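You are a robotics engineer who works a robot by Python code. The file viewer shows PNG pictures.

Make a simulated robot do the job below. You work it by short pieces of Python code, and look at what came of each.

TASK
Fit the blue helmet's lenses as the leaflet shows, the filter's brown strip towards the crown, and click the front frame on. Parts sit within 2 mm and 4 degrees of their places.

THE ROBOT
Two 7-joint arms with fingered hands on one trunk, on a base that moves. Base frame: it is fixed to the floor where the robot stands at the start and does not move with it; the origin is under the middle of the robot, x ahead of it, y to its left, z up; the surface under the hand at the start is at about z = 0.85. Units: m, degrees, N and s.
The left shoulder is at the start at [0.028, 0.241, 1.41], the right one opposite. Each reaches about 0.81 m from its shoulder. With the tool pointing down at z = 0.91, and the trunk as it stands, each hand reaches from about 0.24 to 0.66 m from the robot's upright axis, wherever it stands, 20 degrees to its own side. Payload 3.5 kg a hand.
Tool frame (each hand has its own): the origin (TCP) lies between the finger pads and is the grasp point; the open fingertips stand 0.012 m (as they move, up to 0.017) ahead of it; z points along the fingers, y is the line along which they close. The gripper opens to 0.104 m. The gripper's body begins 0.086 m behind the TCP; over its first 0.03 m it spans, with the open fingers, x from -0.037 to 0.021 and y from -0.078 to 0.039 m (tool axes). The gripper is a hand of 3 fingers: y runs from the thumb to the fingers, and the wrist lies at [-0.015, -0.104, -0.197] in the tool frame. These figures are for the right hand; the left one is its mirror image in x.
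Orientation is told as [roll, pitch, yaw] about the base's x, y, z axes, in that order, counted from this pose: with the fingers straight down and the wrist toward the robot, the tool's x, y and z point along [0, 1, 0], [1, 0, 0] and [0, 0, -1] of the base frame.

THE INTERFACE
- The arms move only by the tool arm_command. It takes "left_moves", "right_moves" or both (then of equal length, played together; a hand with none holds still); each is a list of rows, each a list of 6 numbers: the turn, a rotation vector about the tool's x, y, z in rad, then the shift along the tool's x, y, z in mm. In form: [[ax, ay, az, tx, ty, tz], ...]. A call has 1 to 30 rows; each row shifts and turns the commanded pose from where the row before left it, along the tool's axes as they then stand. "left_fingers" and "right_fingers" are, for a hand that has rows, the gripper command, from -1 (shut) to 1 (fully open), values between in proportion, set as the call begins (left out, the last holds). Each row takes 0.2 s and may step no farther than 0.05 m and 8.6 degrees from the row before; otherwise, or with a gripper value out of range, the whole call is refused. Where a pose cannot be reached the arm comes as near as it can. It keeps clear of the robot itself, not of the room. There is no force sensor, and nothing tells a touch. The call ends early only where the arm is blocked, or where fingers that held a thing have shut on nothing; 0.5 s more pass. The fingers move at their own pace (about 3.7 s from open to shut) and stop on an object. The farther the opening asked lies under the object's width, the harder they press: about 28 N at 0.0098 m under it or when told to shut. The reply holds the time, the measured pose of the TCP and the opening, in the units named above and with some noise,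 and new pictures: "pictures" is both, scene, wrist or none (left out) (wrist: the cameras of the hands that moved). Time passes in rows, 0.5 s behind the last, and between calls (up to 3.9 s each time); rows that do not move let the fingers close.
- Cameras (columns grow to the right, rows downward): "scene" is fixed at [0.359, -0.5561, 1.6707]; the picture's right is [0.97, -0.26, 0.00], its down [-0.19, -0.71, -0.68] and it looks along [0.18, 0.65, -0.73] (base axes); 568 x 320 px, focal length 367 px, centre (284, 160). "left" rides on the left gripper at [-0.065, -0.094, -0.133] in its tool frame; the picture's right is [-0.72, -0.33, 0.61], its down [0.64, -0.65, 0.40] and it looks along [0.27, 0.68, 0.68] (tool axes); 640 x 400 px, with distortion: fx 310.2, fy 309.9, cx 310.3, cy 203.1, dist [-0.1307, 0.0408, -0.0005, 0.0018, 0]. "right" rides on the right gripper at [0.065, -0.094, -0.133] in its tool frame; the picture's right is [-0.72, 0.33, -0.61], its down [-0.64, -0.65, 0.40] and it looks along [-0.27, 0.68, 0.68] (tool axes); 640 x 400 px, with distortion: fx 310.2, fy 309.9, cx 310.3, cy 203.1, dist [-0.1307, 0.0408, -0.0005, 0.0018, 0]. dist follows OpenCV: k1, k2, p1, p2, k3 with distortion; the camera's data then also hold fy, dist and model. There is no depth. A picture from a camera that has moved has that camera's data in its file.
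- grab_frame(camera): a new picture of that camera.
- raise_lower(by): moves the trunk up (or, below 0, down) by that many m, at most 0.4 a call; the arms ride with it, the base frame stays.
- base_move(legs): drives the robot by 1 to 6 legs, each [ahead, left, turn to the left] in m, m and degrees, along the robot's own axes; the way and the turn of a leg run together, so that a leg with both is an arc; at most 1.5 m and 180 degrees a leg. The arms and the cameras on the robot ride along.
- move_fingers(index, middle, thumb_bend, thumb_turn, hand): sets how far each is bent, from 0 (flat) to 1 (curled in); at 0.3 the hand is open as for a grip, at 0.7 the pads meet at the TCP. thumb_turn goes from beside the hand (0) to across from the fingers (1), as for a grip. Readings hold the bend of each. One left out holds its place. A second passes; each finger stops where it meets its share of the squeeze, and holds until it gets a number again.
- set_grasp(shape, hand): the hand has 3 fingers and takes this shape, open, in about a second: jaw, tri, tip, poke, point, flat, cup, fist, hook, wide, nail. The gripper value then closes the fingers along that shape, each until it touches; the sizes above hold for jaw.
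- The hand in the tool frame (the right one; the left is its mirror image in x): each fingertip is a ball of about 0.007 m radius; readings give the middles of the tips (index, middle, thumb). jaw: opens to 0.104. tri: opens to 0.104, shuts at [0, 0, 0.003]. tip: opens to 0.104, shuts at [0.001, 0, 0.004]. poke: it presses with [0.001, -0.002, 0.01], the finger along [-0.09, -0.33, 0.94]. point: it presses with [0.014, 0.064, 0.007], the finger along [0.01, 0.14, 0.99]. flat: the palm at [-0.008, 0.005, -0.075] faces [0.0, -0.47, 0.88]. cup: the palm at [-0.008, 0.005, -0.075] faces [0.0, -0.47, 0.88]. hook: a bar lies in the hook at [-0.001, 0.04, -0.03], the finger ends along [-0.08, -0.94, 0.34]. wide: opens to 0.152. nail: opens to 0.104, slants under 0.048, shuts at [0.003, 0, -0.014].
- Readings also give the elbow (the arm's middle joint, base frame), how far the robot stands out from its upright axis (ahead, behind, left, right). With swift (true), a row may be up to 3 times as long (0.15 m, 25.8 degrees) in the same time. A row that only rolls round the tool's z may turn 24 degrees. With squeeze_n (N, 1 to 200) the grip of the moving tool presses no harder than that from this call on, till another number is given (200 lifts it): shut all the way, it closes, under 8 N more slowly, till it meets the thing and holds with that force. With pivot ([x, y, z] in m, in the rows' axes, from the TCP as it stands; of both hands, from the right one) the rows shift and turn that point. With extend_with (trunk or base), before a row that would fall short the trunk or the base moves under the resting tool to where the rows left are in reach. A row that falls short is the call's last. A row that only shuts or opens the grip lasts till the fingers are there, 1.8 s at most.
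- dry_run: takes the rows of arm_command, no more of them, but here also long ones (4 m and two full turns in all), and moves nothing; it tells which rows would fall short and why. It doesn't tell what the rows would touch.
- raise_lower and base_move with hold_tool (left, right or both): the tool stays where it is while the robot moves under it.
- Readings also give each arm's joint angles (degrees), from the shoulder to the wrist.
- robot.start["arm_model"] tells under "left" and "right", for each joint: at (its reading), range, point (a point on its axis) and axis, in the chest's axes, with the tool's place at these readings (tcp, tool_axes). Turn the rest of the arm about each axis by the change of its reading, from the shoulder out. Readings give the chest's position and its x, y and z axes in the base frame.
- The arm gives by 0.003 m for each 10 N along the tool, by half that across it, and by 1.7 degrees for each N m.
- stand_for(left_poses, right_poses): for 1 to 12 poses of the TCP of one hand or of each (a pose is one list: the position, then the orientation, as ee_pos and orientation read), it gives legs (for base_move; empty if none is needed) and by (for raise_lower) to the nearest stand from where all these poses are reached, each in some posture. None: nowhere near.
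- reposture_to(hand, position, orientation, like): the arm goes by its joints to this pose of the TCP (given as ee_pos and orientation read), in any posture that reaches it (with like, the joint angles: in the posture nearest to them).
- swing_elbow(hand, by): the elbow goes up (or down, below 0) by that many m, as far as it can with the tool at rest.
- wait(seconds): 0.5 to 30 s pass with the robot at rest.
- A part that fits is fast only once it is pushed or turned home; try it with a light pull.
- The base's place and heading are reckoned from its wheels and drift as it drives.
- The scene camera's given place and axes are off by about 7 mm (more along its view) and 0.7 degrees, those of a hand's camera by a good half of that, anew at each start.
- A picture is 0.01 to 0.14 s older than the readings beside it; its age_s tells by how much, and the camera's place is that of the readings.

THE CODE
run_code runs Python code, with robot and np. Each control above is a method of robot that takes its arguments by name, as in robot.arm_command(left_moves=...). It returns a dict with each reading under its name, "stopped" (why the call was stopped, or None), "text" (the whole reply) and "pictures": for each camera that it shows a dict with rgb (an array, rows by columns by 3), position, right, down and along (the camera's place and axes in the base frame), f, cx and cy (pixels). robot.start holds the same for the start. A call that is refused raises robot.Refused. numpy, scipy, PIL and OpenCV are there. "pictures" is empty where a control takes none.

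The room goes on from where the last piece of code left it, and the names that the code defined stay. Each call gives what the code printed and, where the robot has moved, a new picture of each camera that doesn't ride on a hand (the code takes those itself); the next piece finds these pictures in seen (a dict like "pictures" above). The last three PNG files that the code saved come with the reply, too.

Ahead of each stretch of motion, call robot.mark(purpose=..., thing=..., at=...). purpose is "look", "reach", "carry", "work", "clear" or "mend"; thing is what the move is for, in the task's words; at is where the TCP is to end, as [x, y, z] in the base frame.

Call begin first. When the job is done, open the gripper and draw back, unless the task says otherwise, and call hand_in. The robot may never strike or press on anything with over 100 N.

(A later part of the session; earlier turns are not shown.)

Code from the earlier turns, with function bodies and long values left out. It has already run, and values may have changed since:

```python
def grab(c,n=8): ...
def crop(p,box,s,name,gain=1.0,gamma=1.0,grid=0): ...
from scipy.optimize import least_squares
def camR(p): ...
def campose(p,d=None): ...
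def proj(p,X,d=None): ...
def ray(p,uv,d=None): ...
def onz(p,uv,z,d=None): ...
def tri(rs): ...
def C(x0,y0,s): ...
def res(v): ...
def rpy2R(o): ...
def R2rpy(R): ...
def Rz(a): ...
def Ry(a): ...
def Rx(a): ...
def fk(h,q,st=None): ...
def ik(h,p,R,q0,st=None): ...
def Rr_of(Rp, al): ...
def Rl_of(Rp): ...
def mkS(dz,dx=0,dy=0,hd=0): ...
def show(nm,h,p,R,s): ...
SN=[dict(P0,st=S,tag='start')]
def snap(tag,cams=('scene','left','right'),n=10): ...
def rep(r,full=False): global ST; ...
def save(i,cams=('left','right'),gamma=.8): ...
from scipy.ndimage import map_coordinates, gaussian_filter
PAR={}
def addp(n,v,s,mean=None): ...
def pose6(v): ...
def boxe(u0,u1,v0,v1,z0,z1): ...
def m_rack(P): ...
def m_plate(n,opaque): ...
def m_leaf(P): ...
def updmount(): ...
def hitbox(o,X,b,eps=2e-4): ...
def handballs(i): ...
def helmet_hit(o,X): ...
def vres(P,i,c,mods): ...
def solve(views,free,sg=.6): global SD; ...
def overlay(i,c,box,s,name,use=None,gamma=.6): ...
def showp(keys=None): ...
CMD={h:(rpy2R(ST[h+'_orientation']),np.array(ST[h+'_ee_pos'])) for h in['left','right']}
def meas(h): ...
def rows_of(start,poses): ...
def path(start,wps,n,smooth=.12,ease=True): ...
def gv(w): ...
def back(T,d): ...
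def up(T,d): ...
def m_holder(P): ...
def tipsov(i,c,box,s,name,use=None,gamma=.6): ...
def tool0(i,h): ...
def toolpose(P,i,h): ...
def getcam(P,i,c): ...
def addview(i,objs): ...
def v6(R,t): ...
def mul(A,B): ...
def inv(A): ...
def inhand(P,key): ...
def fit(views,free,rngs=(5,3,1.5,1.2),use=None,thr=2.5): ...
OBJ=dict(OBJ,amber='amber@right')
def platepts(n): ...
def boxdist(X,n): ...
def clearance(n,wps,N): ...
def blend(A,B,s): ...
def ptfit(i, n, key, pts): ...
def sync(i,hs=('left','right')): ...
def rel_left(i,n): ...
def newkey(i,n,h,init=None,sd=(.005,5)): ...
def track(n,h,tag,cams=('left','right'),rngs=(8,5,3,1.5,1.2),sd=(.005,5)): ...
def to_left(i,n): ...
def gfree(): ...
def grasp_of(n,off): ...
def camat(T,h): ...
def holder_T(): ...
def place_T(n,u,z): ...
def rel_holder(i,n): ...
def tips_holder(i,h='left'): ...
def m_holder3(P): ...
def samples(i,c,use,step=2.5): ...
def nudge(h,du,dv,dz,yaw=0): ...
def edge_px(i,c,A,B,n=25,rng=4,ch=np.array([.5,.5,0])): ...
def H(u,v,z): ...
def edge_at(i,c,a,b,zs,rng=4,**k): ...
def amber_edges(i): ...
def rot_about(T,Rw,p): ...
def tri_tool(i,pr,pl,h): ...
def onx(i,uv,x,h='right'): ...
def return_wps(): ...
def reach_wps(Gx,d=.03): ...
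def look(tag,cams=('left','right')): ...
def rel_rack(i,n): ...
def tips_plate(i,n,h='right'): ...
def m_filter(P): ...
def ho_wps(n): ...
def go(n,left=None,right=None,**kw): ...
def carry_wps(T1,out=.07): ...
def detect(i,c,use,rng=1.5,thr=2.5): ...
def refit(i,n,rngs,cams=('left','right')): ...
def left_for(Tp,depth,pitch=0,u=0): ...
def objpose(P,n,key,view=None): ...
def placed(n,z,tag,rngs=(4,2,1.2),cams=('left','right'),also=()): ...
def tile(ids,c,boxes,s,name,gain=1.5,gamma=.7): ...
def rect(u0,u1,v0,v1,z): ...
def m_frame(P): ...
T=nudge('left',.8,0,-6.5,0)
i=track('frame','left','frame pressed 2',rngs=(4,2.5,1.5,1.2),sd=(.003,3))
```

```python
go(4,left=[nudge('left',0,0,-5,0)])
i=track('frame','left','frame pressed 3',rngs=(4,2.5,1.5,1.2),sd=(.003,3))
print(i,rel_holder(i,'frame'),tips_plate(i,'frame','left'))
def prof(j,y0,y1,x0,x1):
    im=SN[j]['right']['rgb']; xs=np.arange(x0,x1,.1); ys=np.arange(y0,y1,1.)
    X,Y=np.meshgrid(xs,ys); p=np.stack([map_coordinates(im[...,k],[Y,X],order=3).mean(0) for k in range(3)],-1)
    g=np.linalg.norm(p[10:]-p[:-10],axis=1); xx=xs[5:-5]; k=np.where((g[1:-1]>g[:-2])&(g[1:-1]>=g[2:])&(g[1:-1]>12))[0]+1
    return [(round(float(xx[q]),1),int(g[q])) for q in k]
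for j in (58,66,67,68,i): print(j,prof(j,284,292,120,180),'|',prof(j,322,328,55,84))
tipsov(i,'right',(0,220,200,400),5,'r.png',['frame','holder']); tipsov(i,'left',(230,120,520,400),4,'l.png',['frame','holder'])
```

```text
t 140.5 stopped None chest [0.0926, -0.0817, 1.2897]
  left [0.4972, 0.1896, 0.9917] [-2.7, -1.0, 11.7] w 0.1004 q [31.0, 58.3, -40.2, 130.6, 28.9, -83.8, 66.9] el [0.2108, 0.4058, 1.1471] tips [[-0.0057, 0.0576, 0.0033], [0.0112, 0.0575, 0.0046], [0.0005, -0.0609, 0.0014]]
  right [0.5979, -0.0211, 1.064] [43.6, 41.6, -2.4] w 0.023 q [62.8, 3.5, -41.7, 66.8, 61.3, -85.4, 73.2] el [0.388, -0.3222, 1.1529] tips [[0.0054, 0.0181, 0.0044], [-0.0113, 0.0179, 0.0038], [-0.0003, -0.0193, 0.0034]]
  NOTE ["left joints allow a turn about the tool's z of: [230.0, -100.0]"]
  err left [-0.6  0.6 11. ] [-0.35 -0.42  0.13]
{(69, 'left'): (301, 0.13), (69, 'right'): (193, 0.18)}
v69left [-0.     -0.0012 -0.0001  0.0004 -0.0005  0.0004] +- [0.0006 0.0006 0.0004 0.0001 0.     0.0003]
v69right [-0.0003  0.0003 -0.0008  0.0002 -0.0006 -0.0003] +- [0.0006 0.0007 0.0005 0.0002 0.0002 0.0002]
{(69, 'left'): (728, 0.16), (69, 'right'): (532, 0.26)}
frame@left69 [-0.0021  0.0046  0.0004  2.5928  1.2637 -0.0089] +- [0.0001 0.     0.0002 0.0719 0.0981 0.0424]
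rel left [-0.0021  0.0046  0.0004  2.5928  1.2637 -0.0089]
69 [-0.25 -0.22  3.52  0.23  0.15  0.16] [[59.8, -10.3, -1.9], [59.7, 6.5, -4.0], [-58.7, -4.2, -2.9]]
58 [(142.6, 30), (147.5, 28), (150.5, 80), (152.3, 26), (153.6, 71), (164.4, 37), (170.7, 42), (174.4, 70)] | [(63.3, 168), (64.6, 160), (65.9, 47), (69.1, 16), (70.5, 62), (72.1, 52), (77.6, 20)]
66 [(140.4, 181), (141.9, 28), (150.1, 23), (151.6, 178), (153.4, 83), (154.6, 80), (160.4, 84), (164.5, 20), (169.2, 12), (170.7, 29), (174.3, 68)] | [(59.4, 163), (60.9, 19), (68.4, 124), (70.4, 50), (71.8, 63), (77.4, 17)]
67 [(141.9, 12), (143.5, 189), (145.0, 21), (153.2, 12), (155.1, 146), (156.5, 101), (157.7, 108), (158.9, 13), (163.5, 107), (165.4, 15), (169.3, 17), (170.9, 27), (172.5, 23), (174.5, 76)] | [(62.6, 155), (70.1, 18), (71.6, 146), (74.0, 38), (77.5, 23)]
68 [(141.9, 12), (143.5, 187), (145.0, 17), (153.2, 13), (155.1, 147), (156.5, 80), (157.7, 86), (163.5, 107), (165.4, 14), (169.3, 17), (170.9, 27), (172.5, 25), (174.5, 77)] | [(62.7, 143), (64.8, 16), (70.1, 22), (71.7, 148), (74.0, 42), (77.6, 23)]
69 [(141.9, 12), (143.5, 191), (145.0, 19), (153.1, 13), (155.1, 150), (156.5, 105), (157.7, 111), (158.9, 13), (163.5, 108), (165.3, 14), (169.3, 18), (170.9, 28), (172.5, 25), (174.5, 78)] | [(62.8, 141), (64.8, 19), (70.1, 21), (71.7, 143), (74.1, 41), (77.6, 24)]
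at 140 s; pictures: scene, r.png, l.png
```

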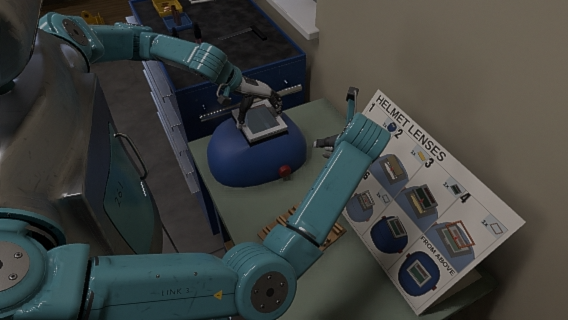

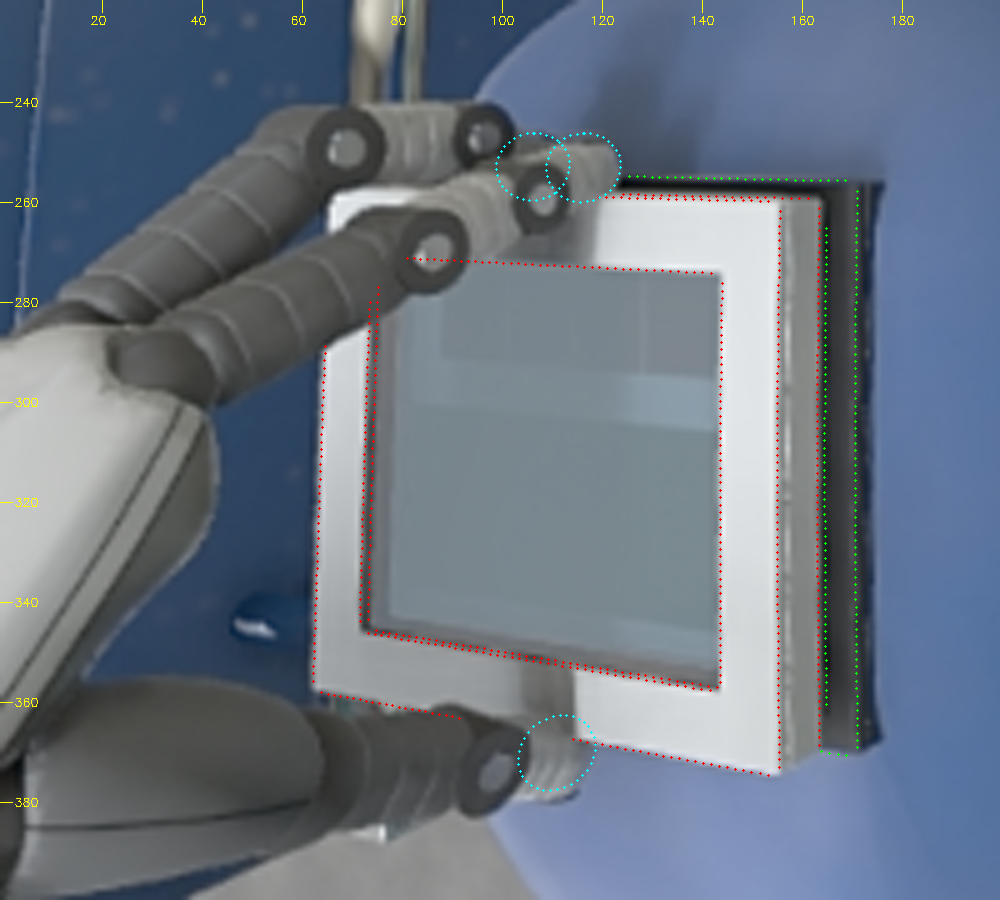

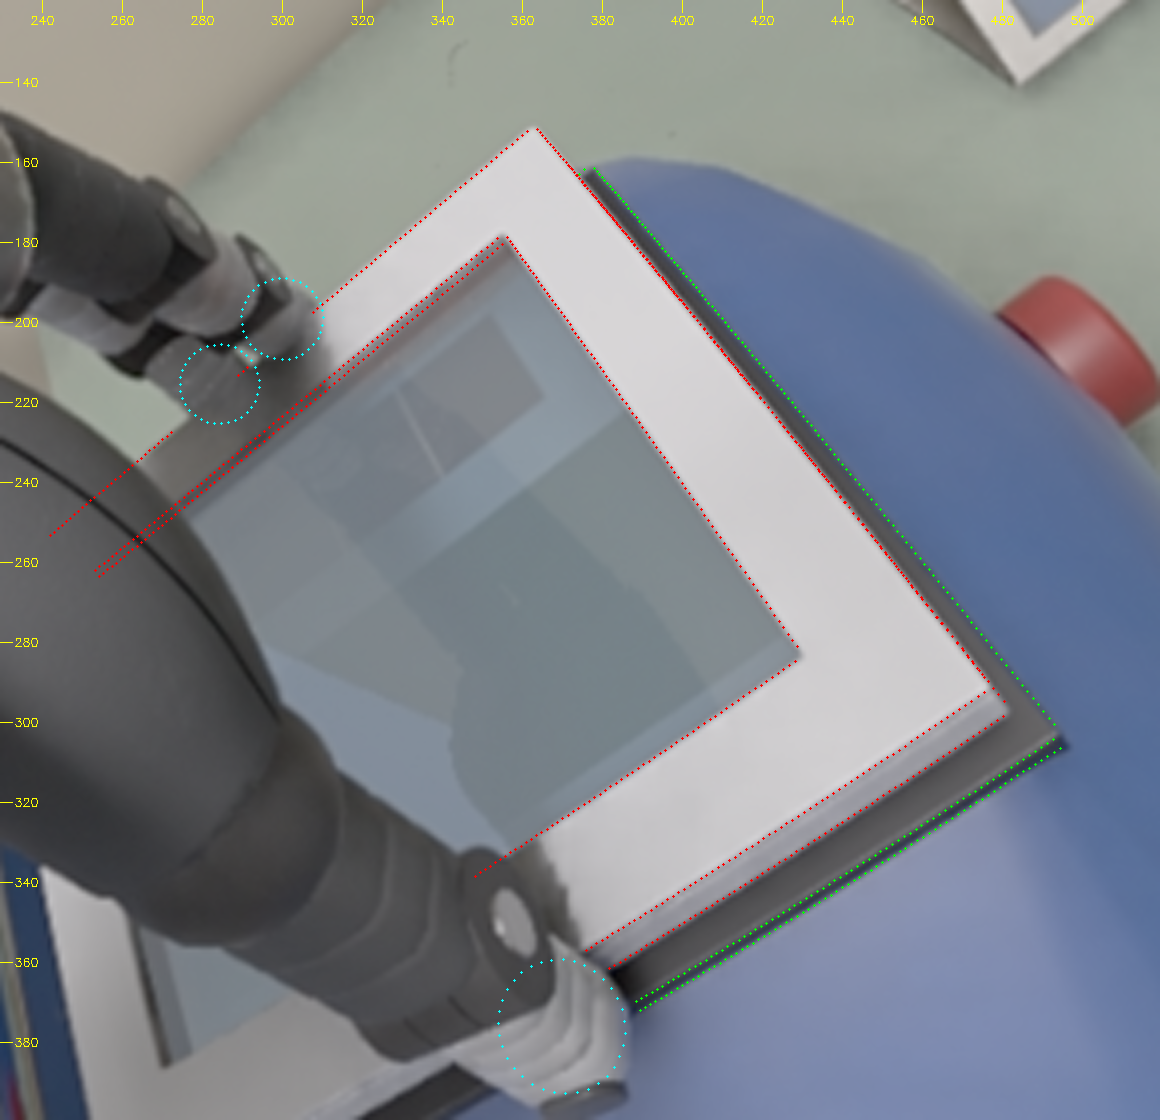

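```python
go(6,left=[nudge('left',0,0,16,0)])
i=snap('pull'); addview(i,OBJ)
for j in (58,69,i): print(j,prof(j,284,292,120,180),'|',prof(j,322,328,55,84))
hk=f'holder{i}'; addp(hk,PAR[OBJ['holder']],[.003,.003,.003,2,2,2]); OBJ['holder']=hk; SN[i]['objs']=dict(OBJ); k=newkey(i,'frame','left',sd=(.003,3))
fit([(i,'left'),(i,'right')],[hk,k,f'v{i}left',f'v{i}right'],(4,2.5,1.5,1.2))
print(i,rel_holder(i,'frame'),tips_plate(i,'frame','left'))
tipsov(i,'right',(0,220,200,400),5,'r.png',['frame','holder']); tipsov(i,'left',(230,120,520,400),4,'l.png',['frame','holder'])
```

```text
t 141.9 stopped None chest [0.0959, -0.0815, 1.2895]
  left [0.4967, 0.1885, 0.9953] [-2.4, -0.2, 11.7] w 0.1039 q [31.8, 58.1, -39.9, 131.3, 30.1, -85.5, 66.6] el [0.2146, 0.4025, 1.1449] tips [[-0.0057, 0.0576, 0.0033], [0.0111, 0.0581, 0.0041], [-0.0007, -0.0588, 0.002]]
  right [0.5992, -0.0206, 1.0628] [43.5, 41.6, -2.4] w 0.023 q [62.9, 3.5, -41.7, 66.9, 61.3, -85.4, 73.3] el [0.388, -0.3222, 1.1529] tips [[0.0054, 0.0181, 0.0044], [-0.0113, 0.0179, 0.0038], [-0.0003, -0.0193, 0.0034]]
  NOTE ["left joints allow a turn about the tool's z of: [230.0, -90.0]"]
  err left [-1.1 -0.5 -1.4] [-0.22  0.42  0.13]
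58 [(142.6, 30), (147.5, 28), (150.5, 80), (152.3, 26), (153.6, 71), (164.4, 37), (170.7, 42), (174.4, 70)] | [(63.3, 168), (64.6, 160), (65.9, 47), (69.1, 16), (70.5, 62), (72.1, 52), (77.6, 20)]
69 [(141.9, 12), (143.5, 191), (145.0, 19), (153.1, 13), (155.1, 150), (156.5, 105), (157.7, 111), (158.9, 13), (163.5, 108), (165.3, 14), (169.3, 18), (170.9, 28), (172.5, 25), (174.5, 78)] | [(62.8, 141), (64.8, 19), (70.1, 21), (71.7, 143), (74.1, 41), (77.6, 24)]
70 [(144.0, 136), (145.8, 18), (155.5, 151), (157.1, 27), (158.5, 41), (163.8, 81), (165.8, 13), (169.6, 13), (171.5, 29), (174.6, 69)] | [(63.1, 139), (64.8, 23), (70.2, 17), (71.9, 130), (74.2, 44), (77.6, 22)]
{(70, 'left'): (723, 0.09), (70, 'right'): (550, 0.19)}
holder70 [ 0.4951  0.1924  0.9873 -0.7336  0.24   11.4904] +- [0.0002 0.0001 0.0002 0.1224 0.1988 0.0698]
frame@left70 [-0.0013  0.0044 -0.0028  2.2997  0.5502 -0.1057] +- [0.0001 0.     0.0002 0.0787 0.1021 0.0424]
v70left [ 0.0001 -0.0003 -0.0004  0.0003 -0.0002  0.0001] +- [0.0006 0.0007 0.0006 0.0002 0.0001 0.0002]
v70right [ 0.0001  0.0006 -0.0006 -0.0004 -0.0002 -0.0001] +- [0.0006 0.0007 0.0005 0.0002 0.0001 0.0002]
70 [-0.48 -0.37  4.82  0.68 -0.03  0.05] [[58.9, -10.0, 0.4], [59.4, 6.7, -1.0], [-57.5, -5.2, 0.4]]
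at 142 s; pictures: scene, r.png, l.png
```

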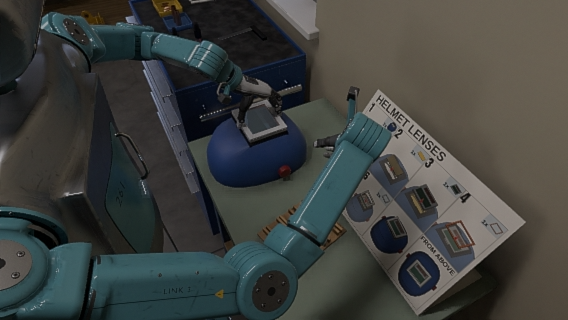

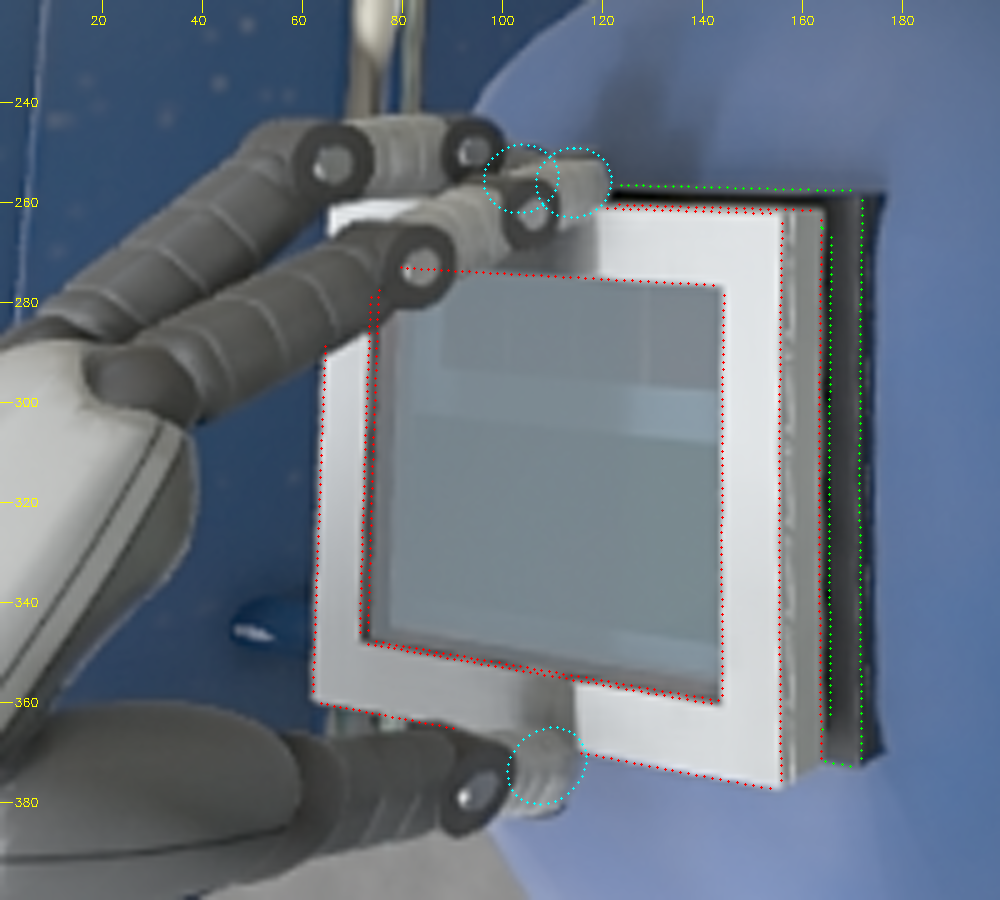

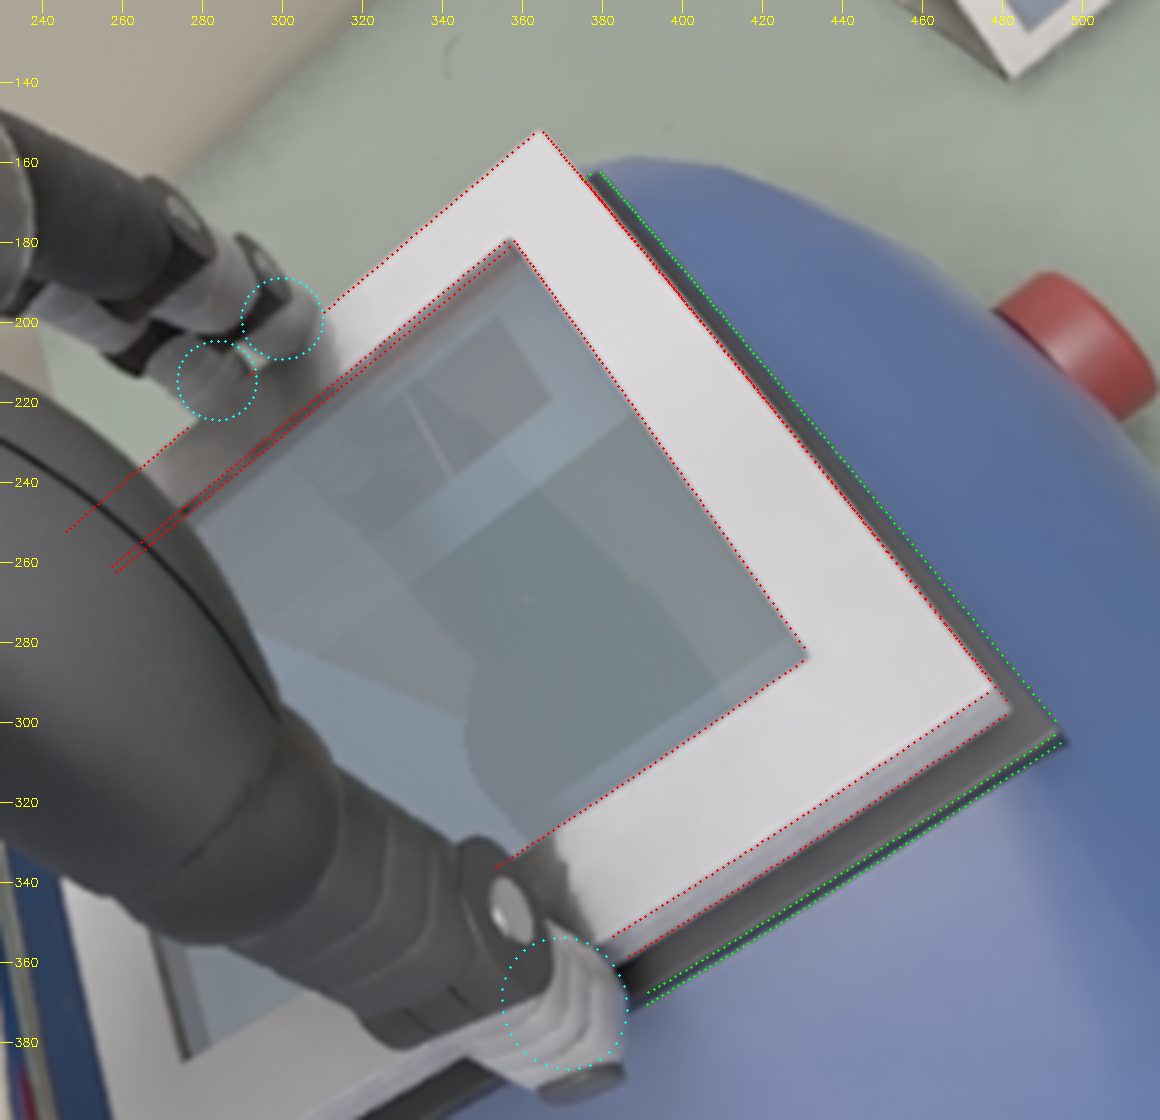

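```python
go(3,left=[nudge('left',0,0,4,0)])
i=snap('pull 2'); addview(i,OBJ)
for j in (69,70,i): print(j,prof(j,284,292,120,180),'|',prof(j,322,328,55,84),'| rim',prof(j,318,326,248,270))
hk=f'holder{i}'; addp(hk,PAR['holder58'],[.003,.003,.003,2,2,2]); OBJ['holder']=hk; SN[i]['objs']=dict(OBJ); k=newkey(i,'frame','left',sd=(.003,3))
fit([(i,'left'),(i,'right')],[hk,k,f'v{i}left',f'v{i}right'],(4,2.5,1.5,1.2))
print(i,rel_holder(i,'frame'),tips_plate(i,'frame','left'))
tile([69,70,i],'right',[(40,240,280,400)],2,'t.png',1,.7)
tipsov(i,'right',(0,220,200,400),5,'r.png',['frame','holder']); tipsov(i,'left',(230,120,520,400),4,'l.png',['frame','holder'])
```

```text
t 143.1 stopped stopped in row 3 (left hand): the held thing left the tool; the commanded pose is now the measured one chest [0.0955, -0.0817, 1.2896]
  left [0.497, 0.1881, 1.0008] [-2.4, -0.7, 11.7] w 0.0282 q [32.1, 58.3, -39.5, 131.6, 30.4, -85.7, 66.5] el [0.2148, 0.4056, 1.1468] tips [[-0.0063, 0.0093, -0.0001], [0.0111, 0.0203, 0.0014], [-0.0016, 0.0003, -0.0044]]
  right [0.5987, -0.0208, 1.0626] [43.5, 41.6, -2.4] w 0.023 q [62.8, 3.5, -41.7, 66.9, 61.3, -85.4, 73.2] el [0.388, -0.3222, 1.1529] tips [[0.0054, 0.0181, 0.0044], [-0.0113, 0.0179, 0.0038], [-0.0003, -0.0193, 0.0034]]
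  NOTE ["left joints allow a turn about the tool's z of: [230.0, -90.0]", 'stopped in row 3 (left hand): the held thing left the tool; the commanded pose is now the measured one']
  err left [-0.8 -0.9  0.1] [-0.12 -0.07  0.13]
69 [(141.9, 12), (143.5, 191), (145.0, 19), (153.1, 13), (155.1, 150), (156.5, 105), (157.7, 111), (158.9, 13), (163.5, 108), (165.3, 14), (169.3, 18), (170.9, 28), (172.5, 25), (174.5, 78)] | [(62.8, 141), (64.8, 19), (70.1, 21), (71.7, 143), (74.1, 41), (77.6, 24)] | rim [(259.0, 66), (260.8, 13)]
70 [(144.0, 136), (145.8, 18), (155.5, 151), (157.1, 27), (158.5, 41), (163.8, 81), (165.8, 13), (169.6, 13), (171.5, 29), (174.6, 69)] | [(63.1, 139), (64.8, 23), (70.2, 17), (71.9, 130), (74.2, 44), (77.6, 22)] | rim [(259.5, 83)]
71 [(143.5, 188), (144.9, 24), (153.1, 14), (155.0, 146), (156.5, 107), (157.7, 111), (159.0, 14), (163.5, 105), (165.2, 14), (169.3, 18), (170.8, 28), (172.5, 23), (174.5, 76)] | [(62.5, 165), (70.1, 18), (71.6, 159), (73.9, 50), (77.4, 24)] | rim [(259.2, 69), (260.9, 15)]
{(71, 'left'): (791, 0.14), (71, 'right'): (527, 0.19)}
holder71 [ 0.4954  0.1927  0.9874 -0.5861 -0.115  11.5538] +- [0.0002 0.0001 0.0003 0.2122 0.2178 0.0671]
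frame@left71 [-0.0009  0.0046 -0.0079  2.2885  0.8229  0.0341] +- [0.     0.     0.0001 0.0777 0.0839 0.0366]
v71left [ 0.0008  0.0004 -0.0006  0.0004  0.0004 -0.0007] +- [0.0006 0.0007 0.0006 0.0002 0.0001 0.0002]
v71right [ 0.0004  0.0006 -0.0002 -0.0004 -0.0002 -0.0001] +- [0.0006 0.0007 0.0005 0.0002 0.0001 0.0002]
71 [ 0.59 -0.33  4.77  0.56  0.26  0.07] [[10.1, -10.6, 8.6], [21.1, 6.7, 6.6], [1.0, -5.7, 12.6]]
at 144 s; pictures: scene, t.png, r.png, l.png
```

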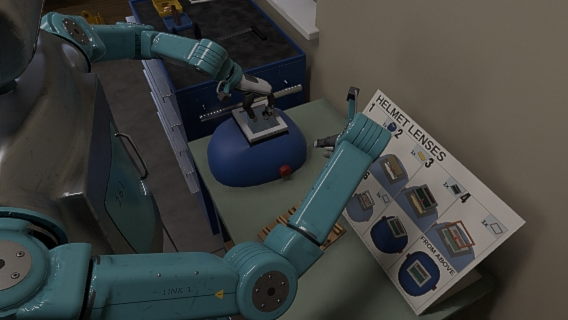

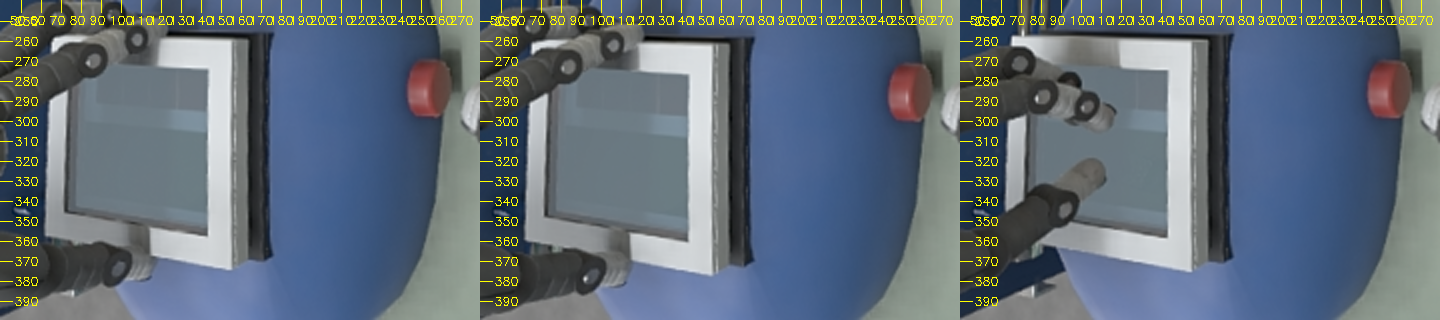

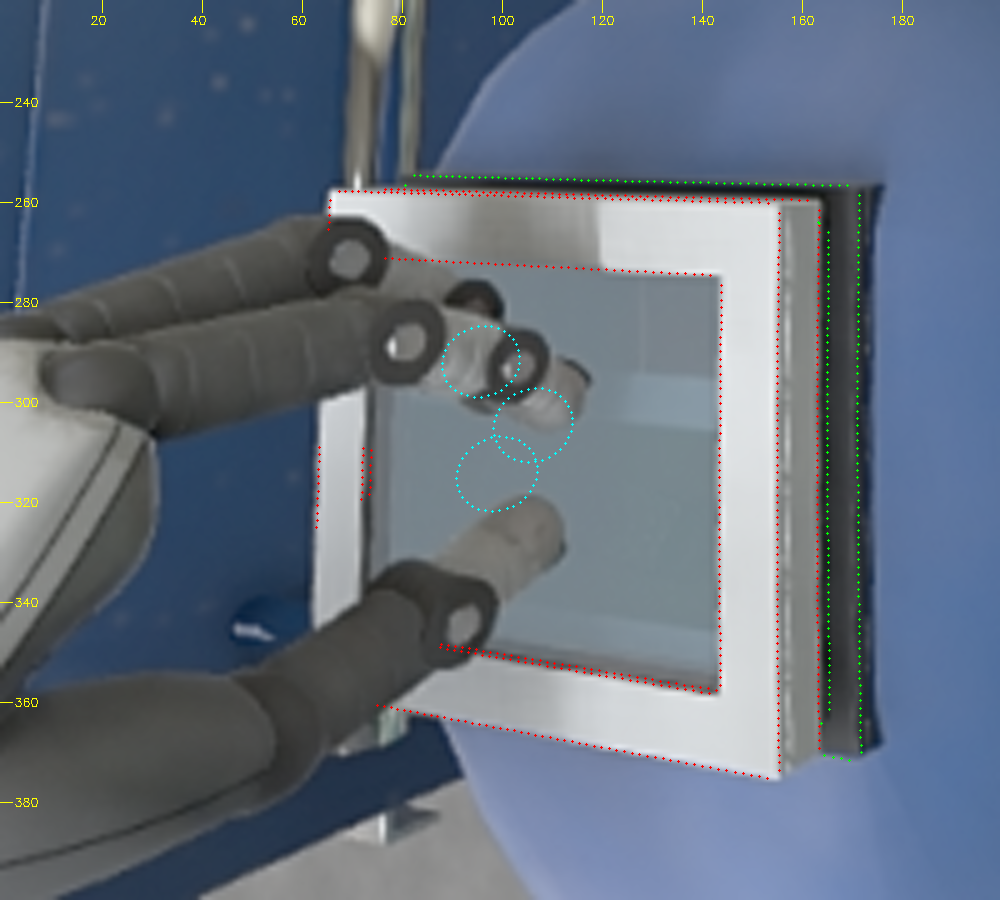

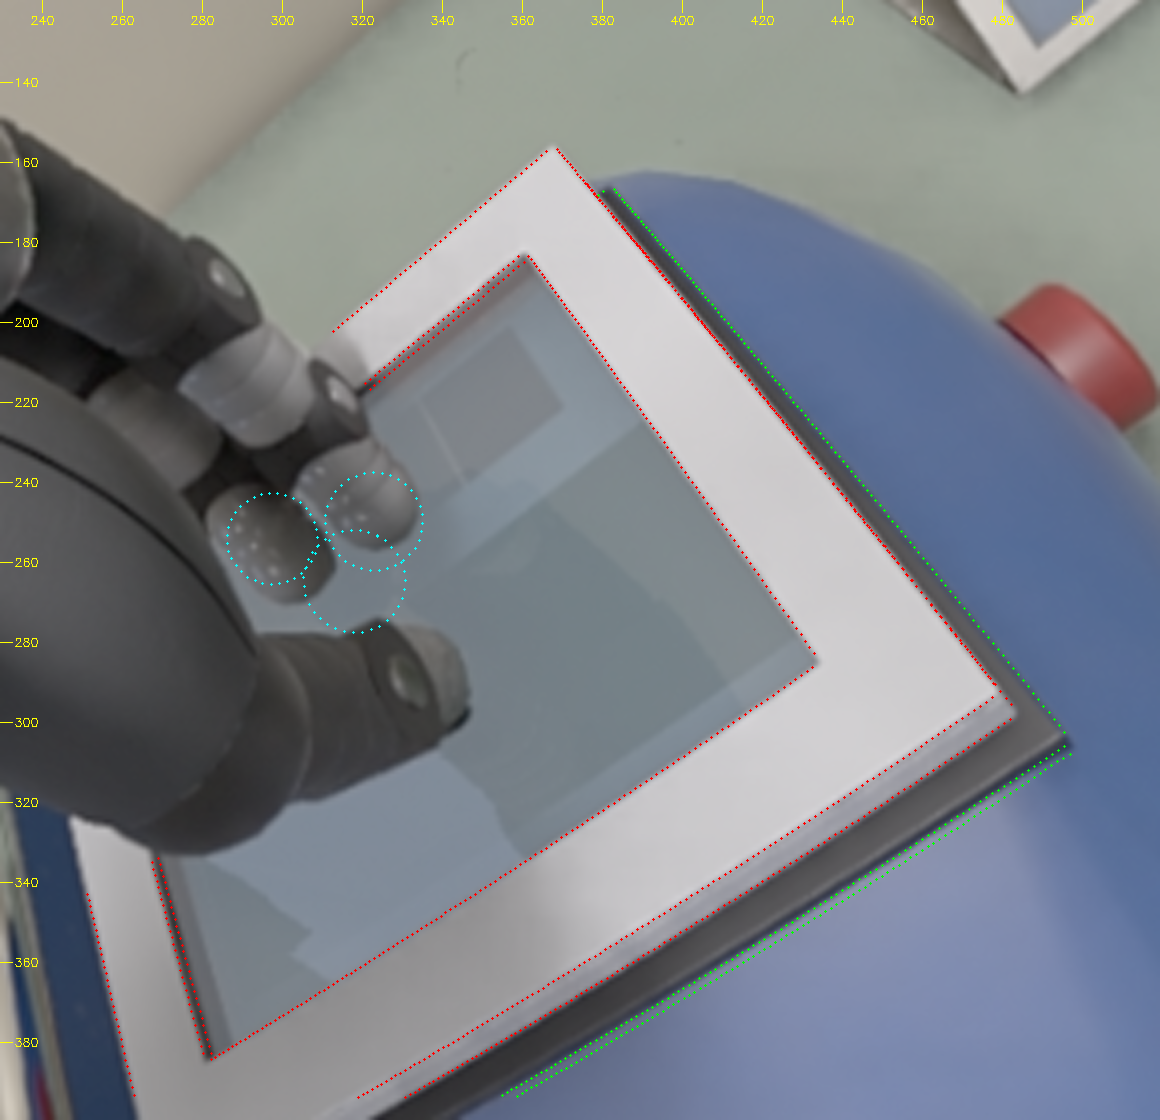

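```python
j2=snap('after pull'); addview(j2,OBJ)
def shift(a,b,c,mask):
    A=SN[a][c]['rgb'].mean(2); B=SN[b][c]['rgb'].mean(2); ys,xs=np.nonzero(mask); A_=gaussian_filter(A,.7)[ys,xs]; Bs=gaussian_filter(B,.7)
    f=lambda p: map_coordinates(Bs,[ys+p[1],xs+p[0]],order=3)*p[2]+p[3]-A_
    return least_squares(f,[0.01,0.01,1,0],loss='soft_l1',f_scale=3,diff_step=None).x[:2]
def M(*boxes):
    m=np.zeros((400,640),bool)
    for x0,y0,x1,y1 in boxes: m[y0:y1,x0:x1]=1
    return m
mf=M((132,268,150,282),(132,350,150,364),(140,282,158,350)); mh=M((166,250,180,266),(166,362,180,378),(168,266,180,362)); mk=M((238,264,262,304)); mfil=M((122,290,138,312),(124,278,132,292)); mb=M((40,335,58,352),(55,150,72,168),(70,130,95,150))
for j in (58,66,67,68,69,70,71,j2):
    h=shift(69,j,'right',mh); print(j,SN[j]['tag'],'holder',h.round(2),'frame-holder',(shift(69,j,'right',mf)-h).round(2) if j>60 else '','knob-holder',(shift(69,j,'right',mk)-h).round(2),'filter-holder',(shift(69,j,'right',mfil)-h).round(2),'holder-room',(h-shift(69,j,'right',mb)).round(2))
save(j2)
```

```text
58 clear placed holder [0.06 0.63] frame-holder  knob-holder [-0.05  0.2 ] filter-holder [-0.01  1.08] holder-room [0.54 0.19]
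66 frame entering holder [-0.09  0.88] frame-holder [-3.25  1.52] knob-holder [ 0.1 -0.3] filter-holder [0.08 0.72] holder-room [0.49 0.35]
67 frame pressed holder [0.06 0.75] frame-holder [-0.06 -0.05] knob-holder [ 0.05 -0.29] filter-holder [-0.06 -0.14] holder-room [0.12 0.66]
68 frame pressed 2 holder [0.04 0.27] frame-holder [-0.01  0.01] knob-holder [ 0.01 -0.21] filter-holder [-0.03 -0.02] holder-room [0.04 0.25]
69 frame pressed 3 holder [0. 0.] frame-holder [ 0. -0.] knob-holder [0. 0.] filter-holder [0.01 0.  ] holder-room [-0.  0.]
70 pull holder [0.43 2.43] frame-holder [-0.07 -0.01] knob-holder [-0.01 -0.53] filter-holder [-1.57 -0.12] holder-room [0.74 1.76]
71 pull 2 holder [-0.    0.29] frame-holder [-0.04  0.09] knob-holder [0.06 0.08] filter-holder [ 0.02 -0.07] holder-room [ 0.33 -0.24]
72 after pull holder [-0.    0.52] frame-holder [-0.05  0.31] knob-holder [ 0.04 -0.28] filter-holder [ 0.02 -0.5 ] holder-room [0.36 0.1 ]
at 144 s; pictures: left.png, right.png
```

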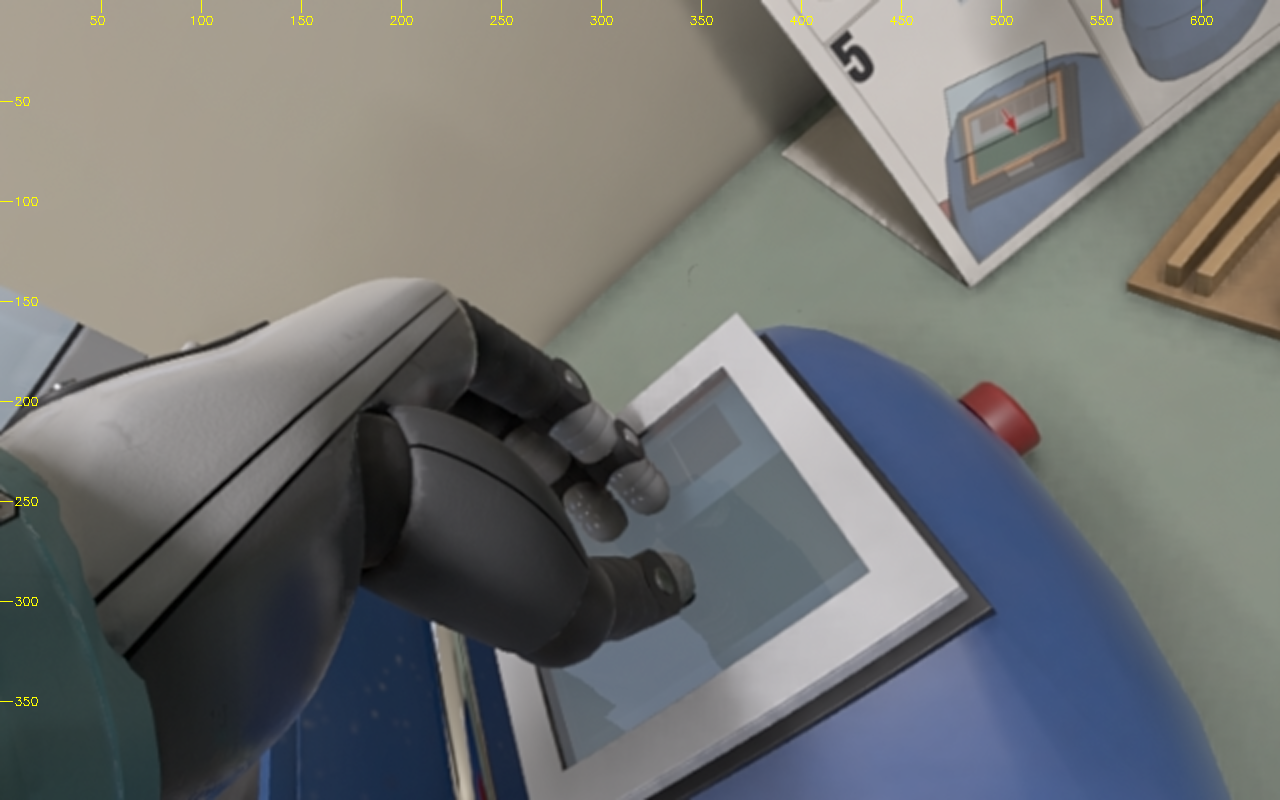

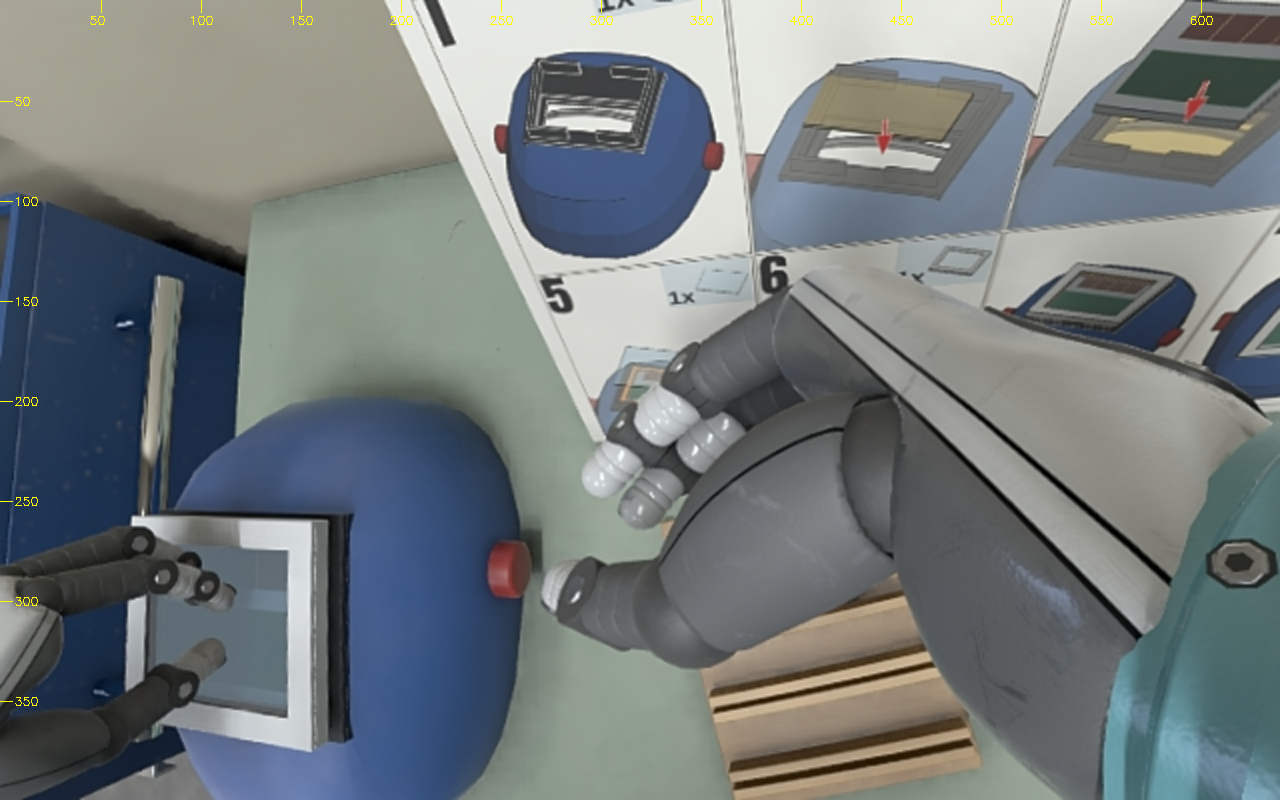

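```python
OBJ['holder']='holder58'
CMD['left']=meas('left')
Rh,th=holder_T()
TG=(CMD['left'][0],np.array([.4968,.1893,.9910]))
robot.mark(purpose='mend',thing='front frame',at=[float(x) for x in TG[1]])
go(3,left=[up(TG,.018)],lf=-1+2*.122/.152,squeeze_n=12)
```

```text
t 144.8 stopped None chest [0.0956, -0.0817, 1.2897]
  left [0.4968, 0.1907, 1.0093] [-2.4, -0.5, 11.4] w 0.1055 q [33.0, 58.8, -38.7, 132.3, 32.1, -86.8, 66.2] el [0.2165, 0.4066, 1.1503] tips [[-0.0054, 0.0593, 0.0028], [0.0112, 0.0604, 0.0035], [0.0007, -0.0606, 0.0004]]
  right [0.5989, -0.0208, 1.0627] [43.5, 41.6, -2.4] w 0.023 q [62.9, 3.5, -41.7, 66.9, 61.3, -85.4, 73.2] el [0.388, -0.3222, 1.1529] tips [[0.0054, 0.0181, 0.0044], [-0.0113, 0.0179, 0.0038], [-0.0003, -0.0193, 0.0034]]
  NOTE ["left joints allow a turn about the tool's z of: [240.0, -90.0]"]
  err left [-0.   1.4  0.3] [-0.04  0.2  -0.3 ]
at 145 s; pictures: scene
```

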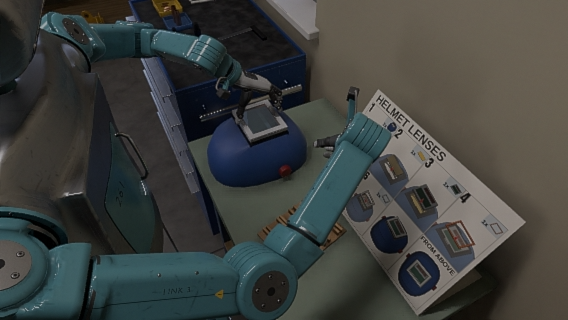

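```python
go(4,left=[(TG[0],TG[1]+[0,-.0005,-.001])])
i=snap('regrip open'); addview(i,OBJ)
addp(f'frame#{i}',[0,0,.0036,0,0,0],[.002]*3+[2]*3); OBJ['frame']=f'frame#{i}'; SN[i]['objs']=dict(OBJ)
fit([(i,'left'),(i,'right')],[OBJ['frame'],f'v{i}left',f'v{i}right'],(2.5,1.5,1.2))
print(i,rel_holder(i,'frame'),tips_plate(i,'frame','left'))
tipsov(i,'right',(0,220,200,400),5,'r.png',['frame','holder']); tipsov(i,'left',(230,120,520,400),4,'l.png',['frame','holder'])
```

```text
t 146.1 stopped None chest [0.0956, -0.0817, 1.2897]
  left [0.4969, 0.19, 0.9894] [-2.4, -0.5, 11.4] w 0.1176 q [30.6, 58.3, -39.9, 130.9, 29.1, -84.2, 66.6] el [0.2144, 0.4056, 1.1436] tips [[-0.0049, 0.066, -0.0008], [0.0111, 0.0679, -0.0008], [0.0013, -0.069, -0.0029]]
  right [0.5989, -0.0208, 1.0627] [43.5, 41.6, -2.4] w 0.023 q [62.9, 3.5, -41.7, 66.9, 61.3, -85.4, 73.2] el [0.388, -0.3222, 1.1529] tips [[0.0054, 0.0181, 0.0044], [-0.0113, 0.0179, 0.0038], [-0.0003, -0.0193, 0.0034]]
  NOTE ["left joints allow a turn about the tool's z of: [230.0, -100.0]"]
  err left [ 0.1  1.2 -0.6] [-0.04  0.2  -0.3 ]
{(73, 'left'): (688, 0.09), (73, 'right'): (559, 0.28)}
frame#73 [-0.     -0.0003  0.0039  0.2461 -0.2933  0.0403] +- [0.0001 0.     0.0001 0.0721 0.0997 0.0438]
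v73left [ 0.0002 -0.0003  0.0004 -0.      0.0008 -0.0005] +- [0.0005 0.0006 0.0004 0.0001 0.     0.0002]
v73right [ 0.0006  0.      0.0005 -0.0007 -0.0002  0.0002] +- [0.0006 0.0007 0.0005 0.0001 0.0002 0.0002]
73 [-0.02 -0.28  3.87  0.25 -0.29  0.04] [[67.1, -8.0, -2.0], [69.0, 8.0, -2.6], [-67.9, -1.7, -0.8]]
at 146 s; pictures: scene, r.png, l.png
```

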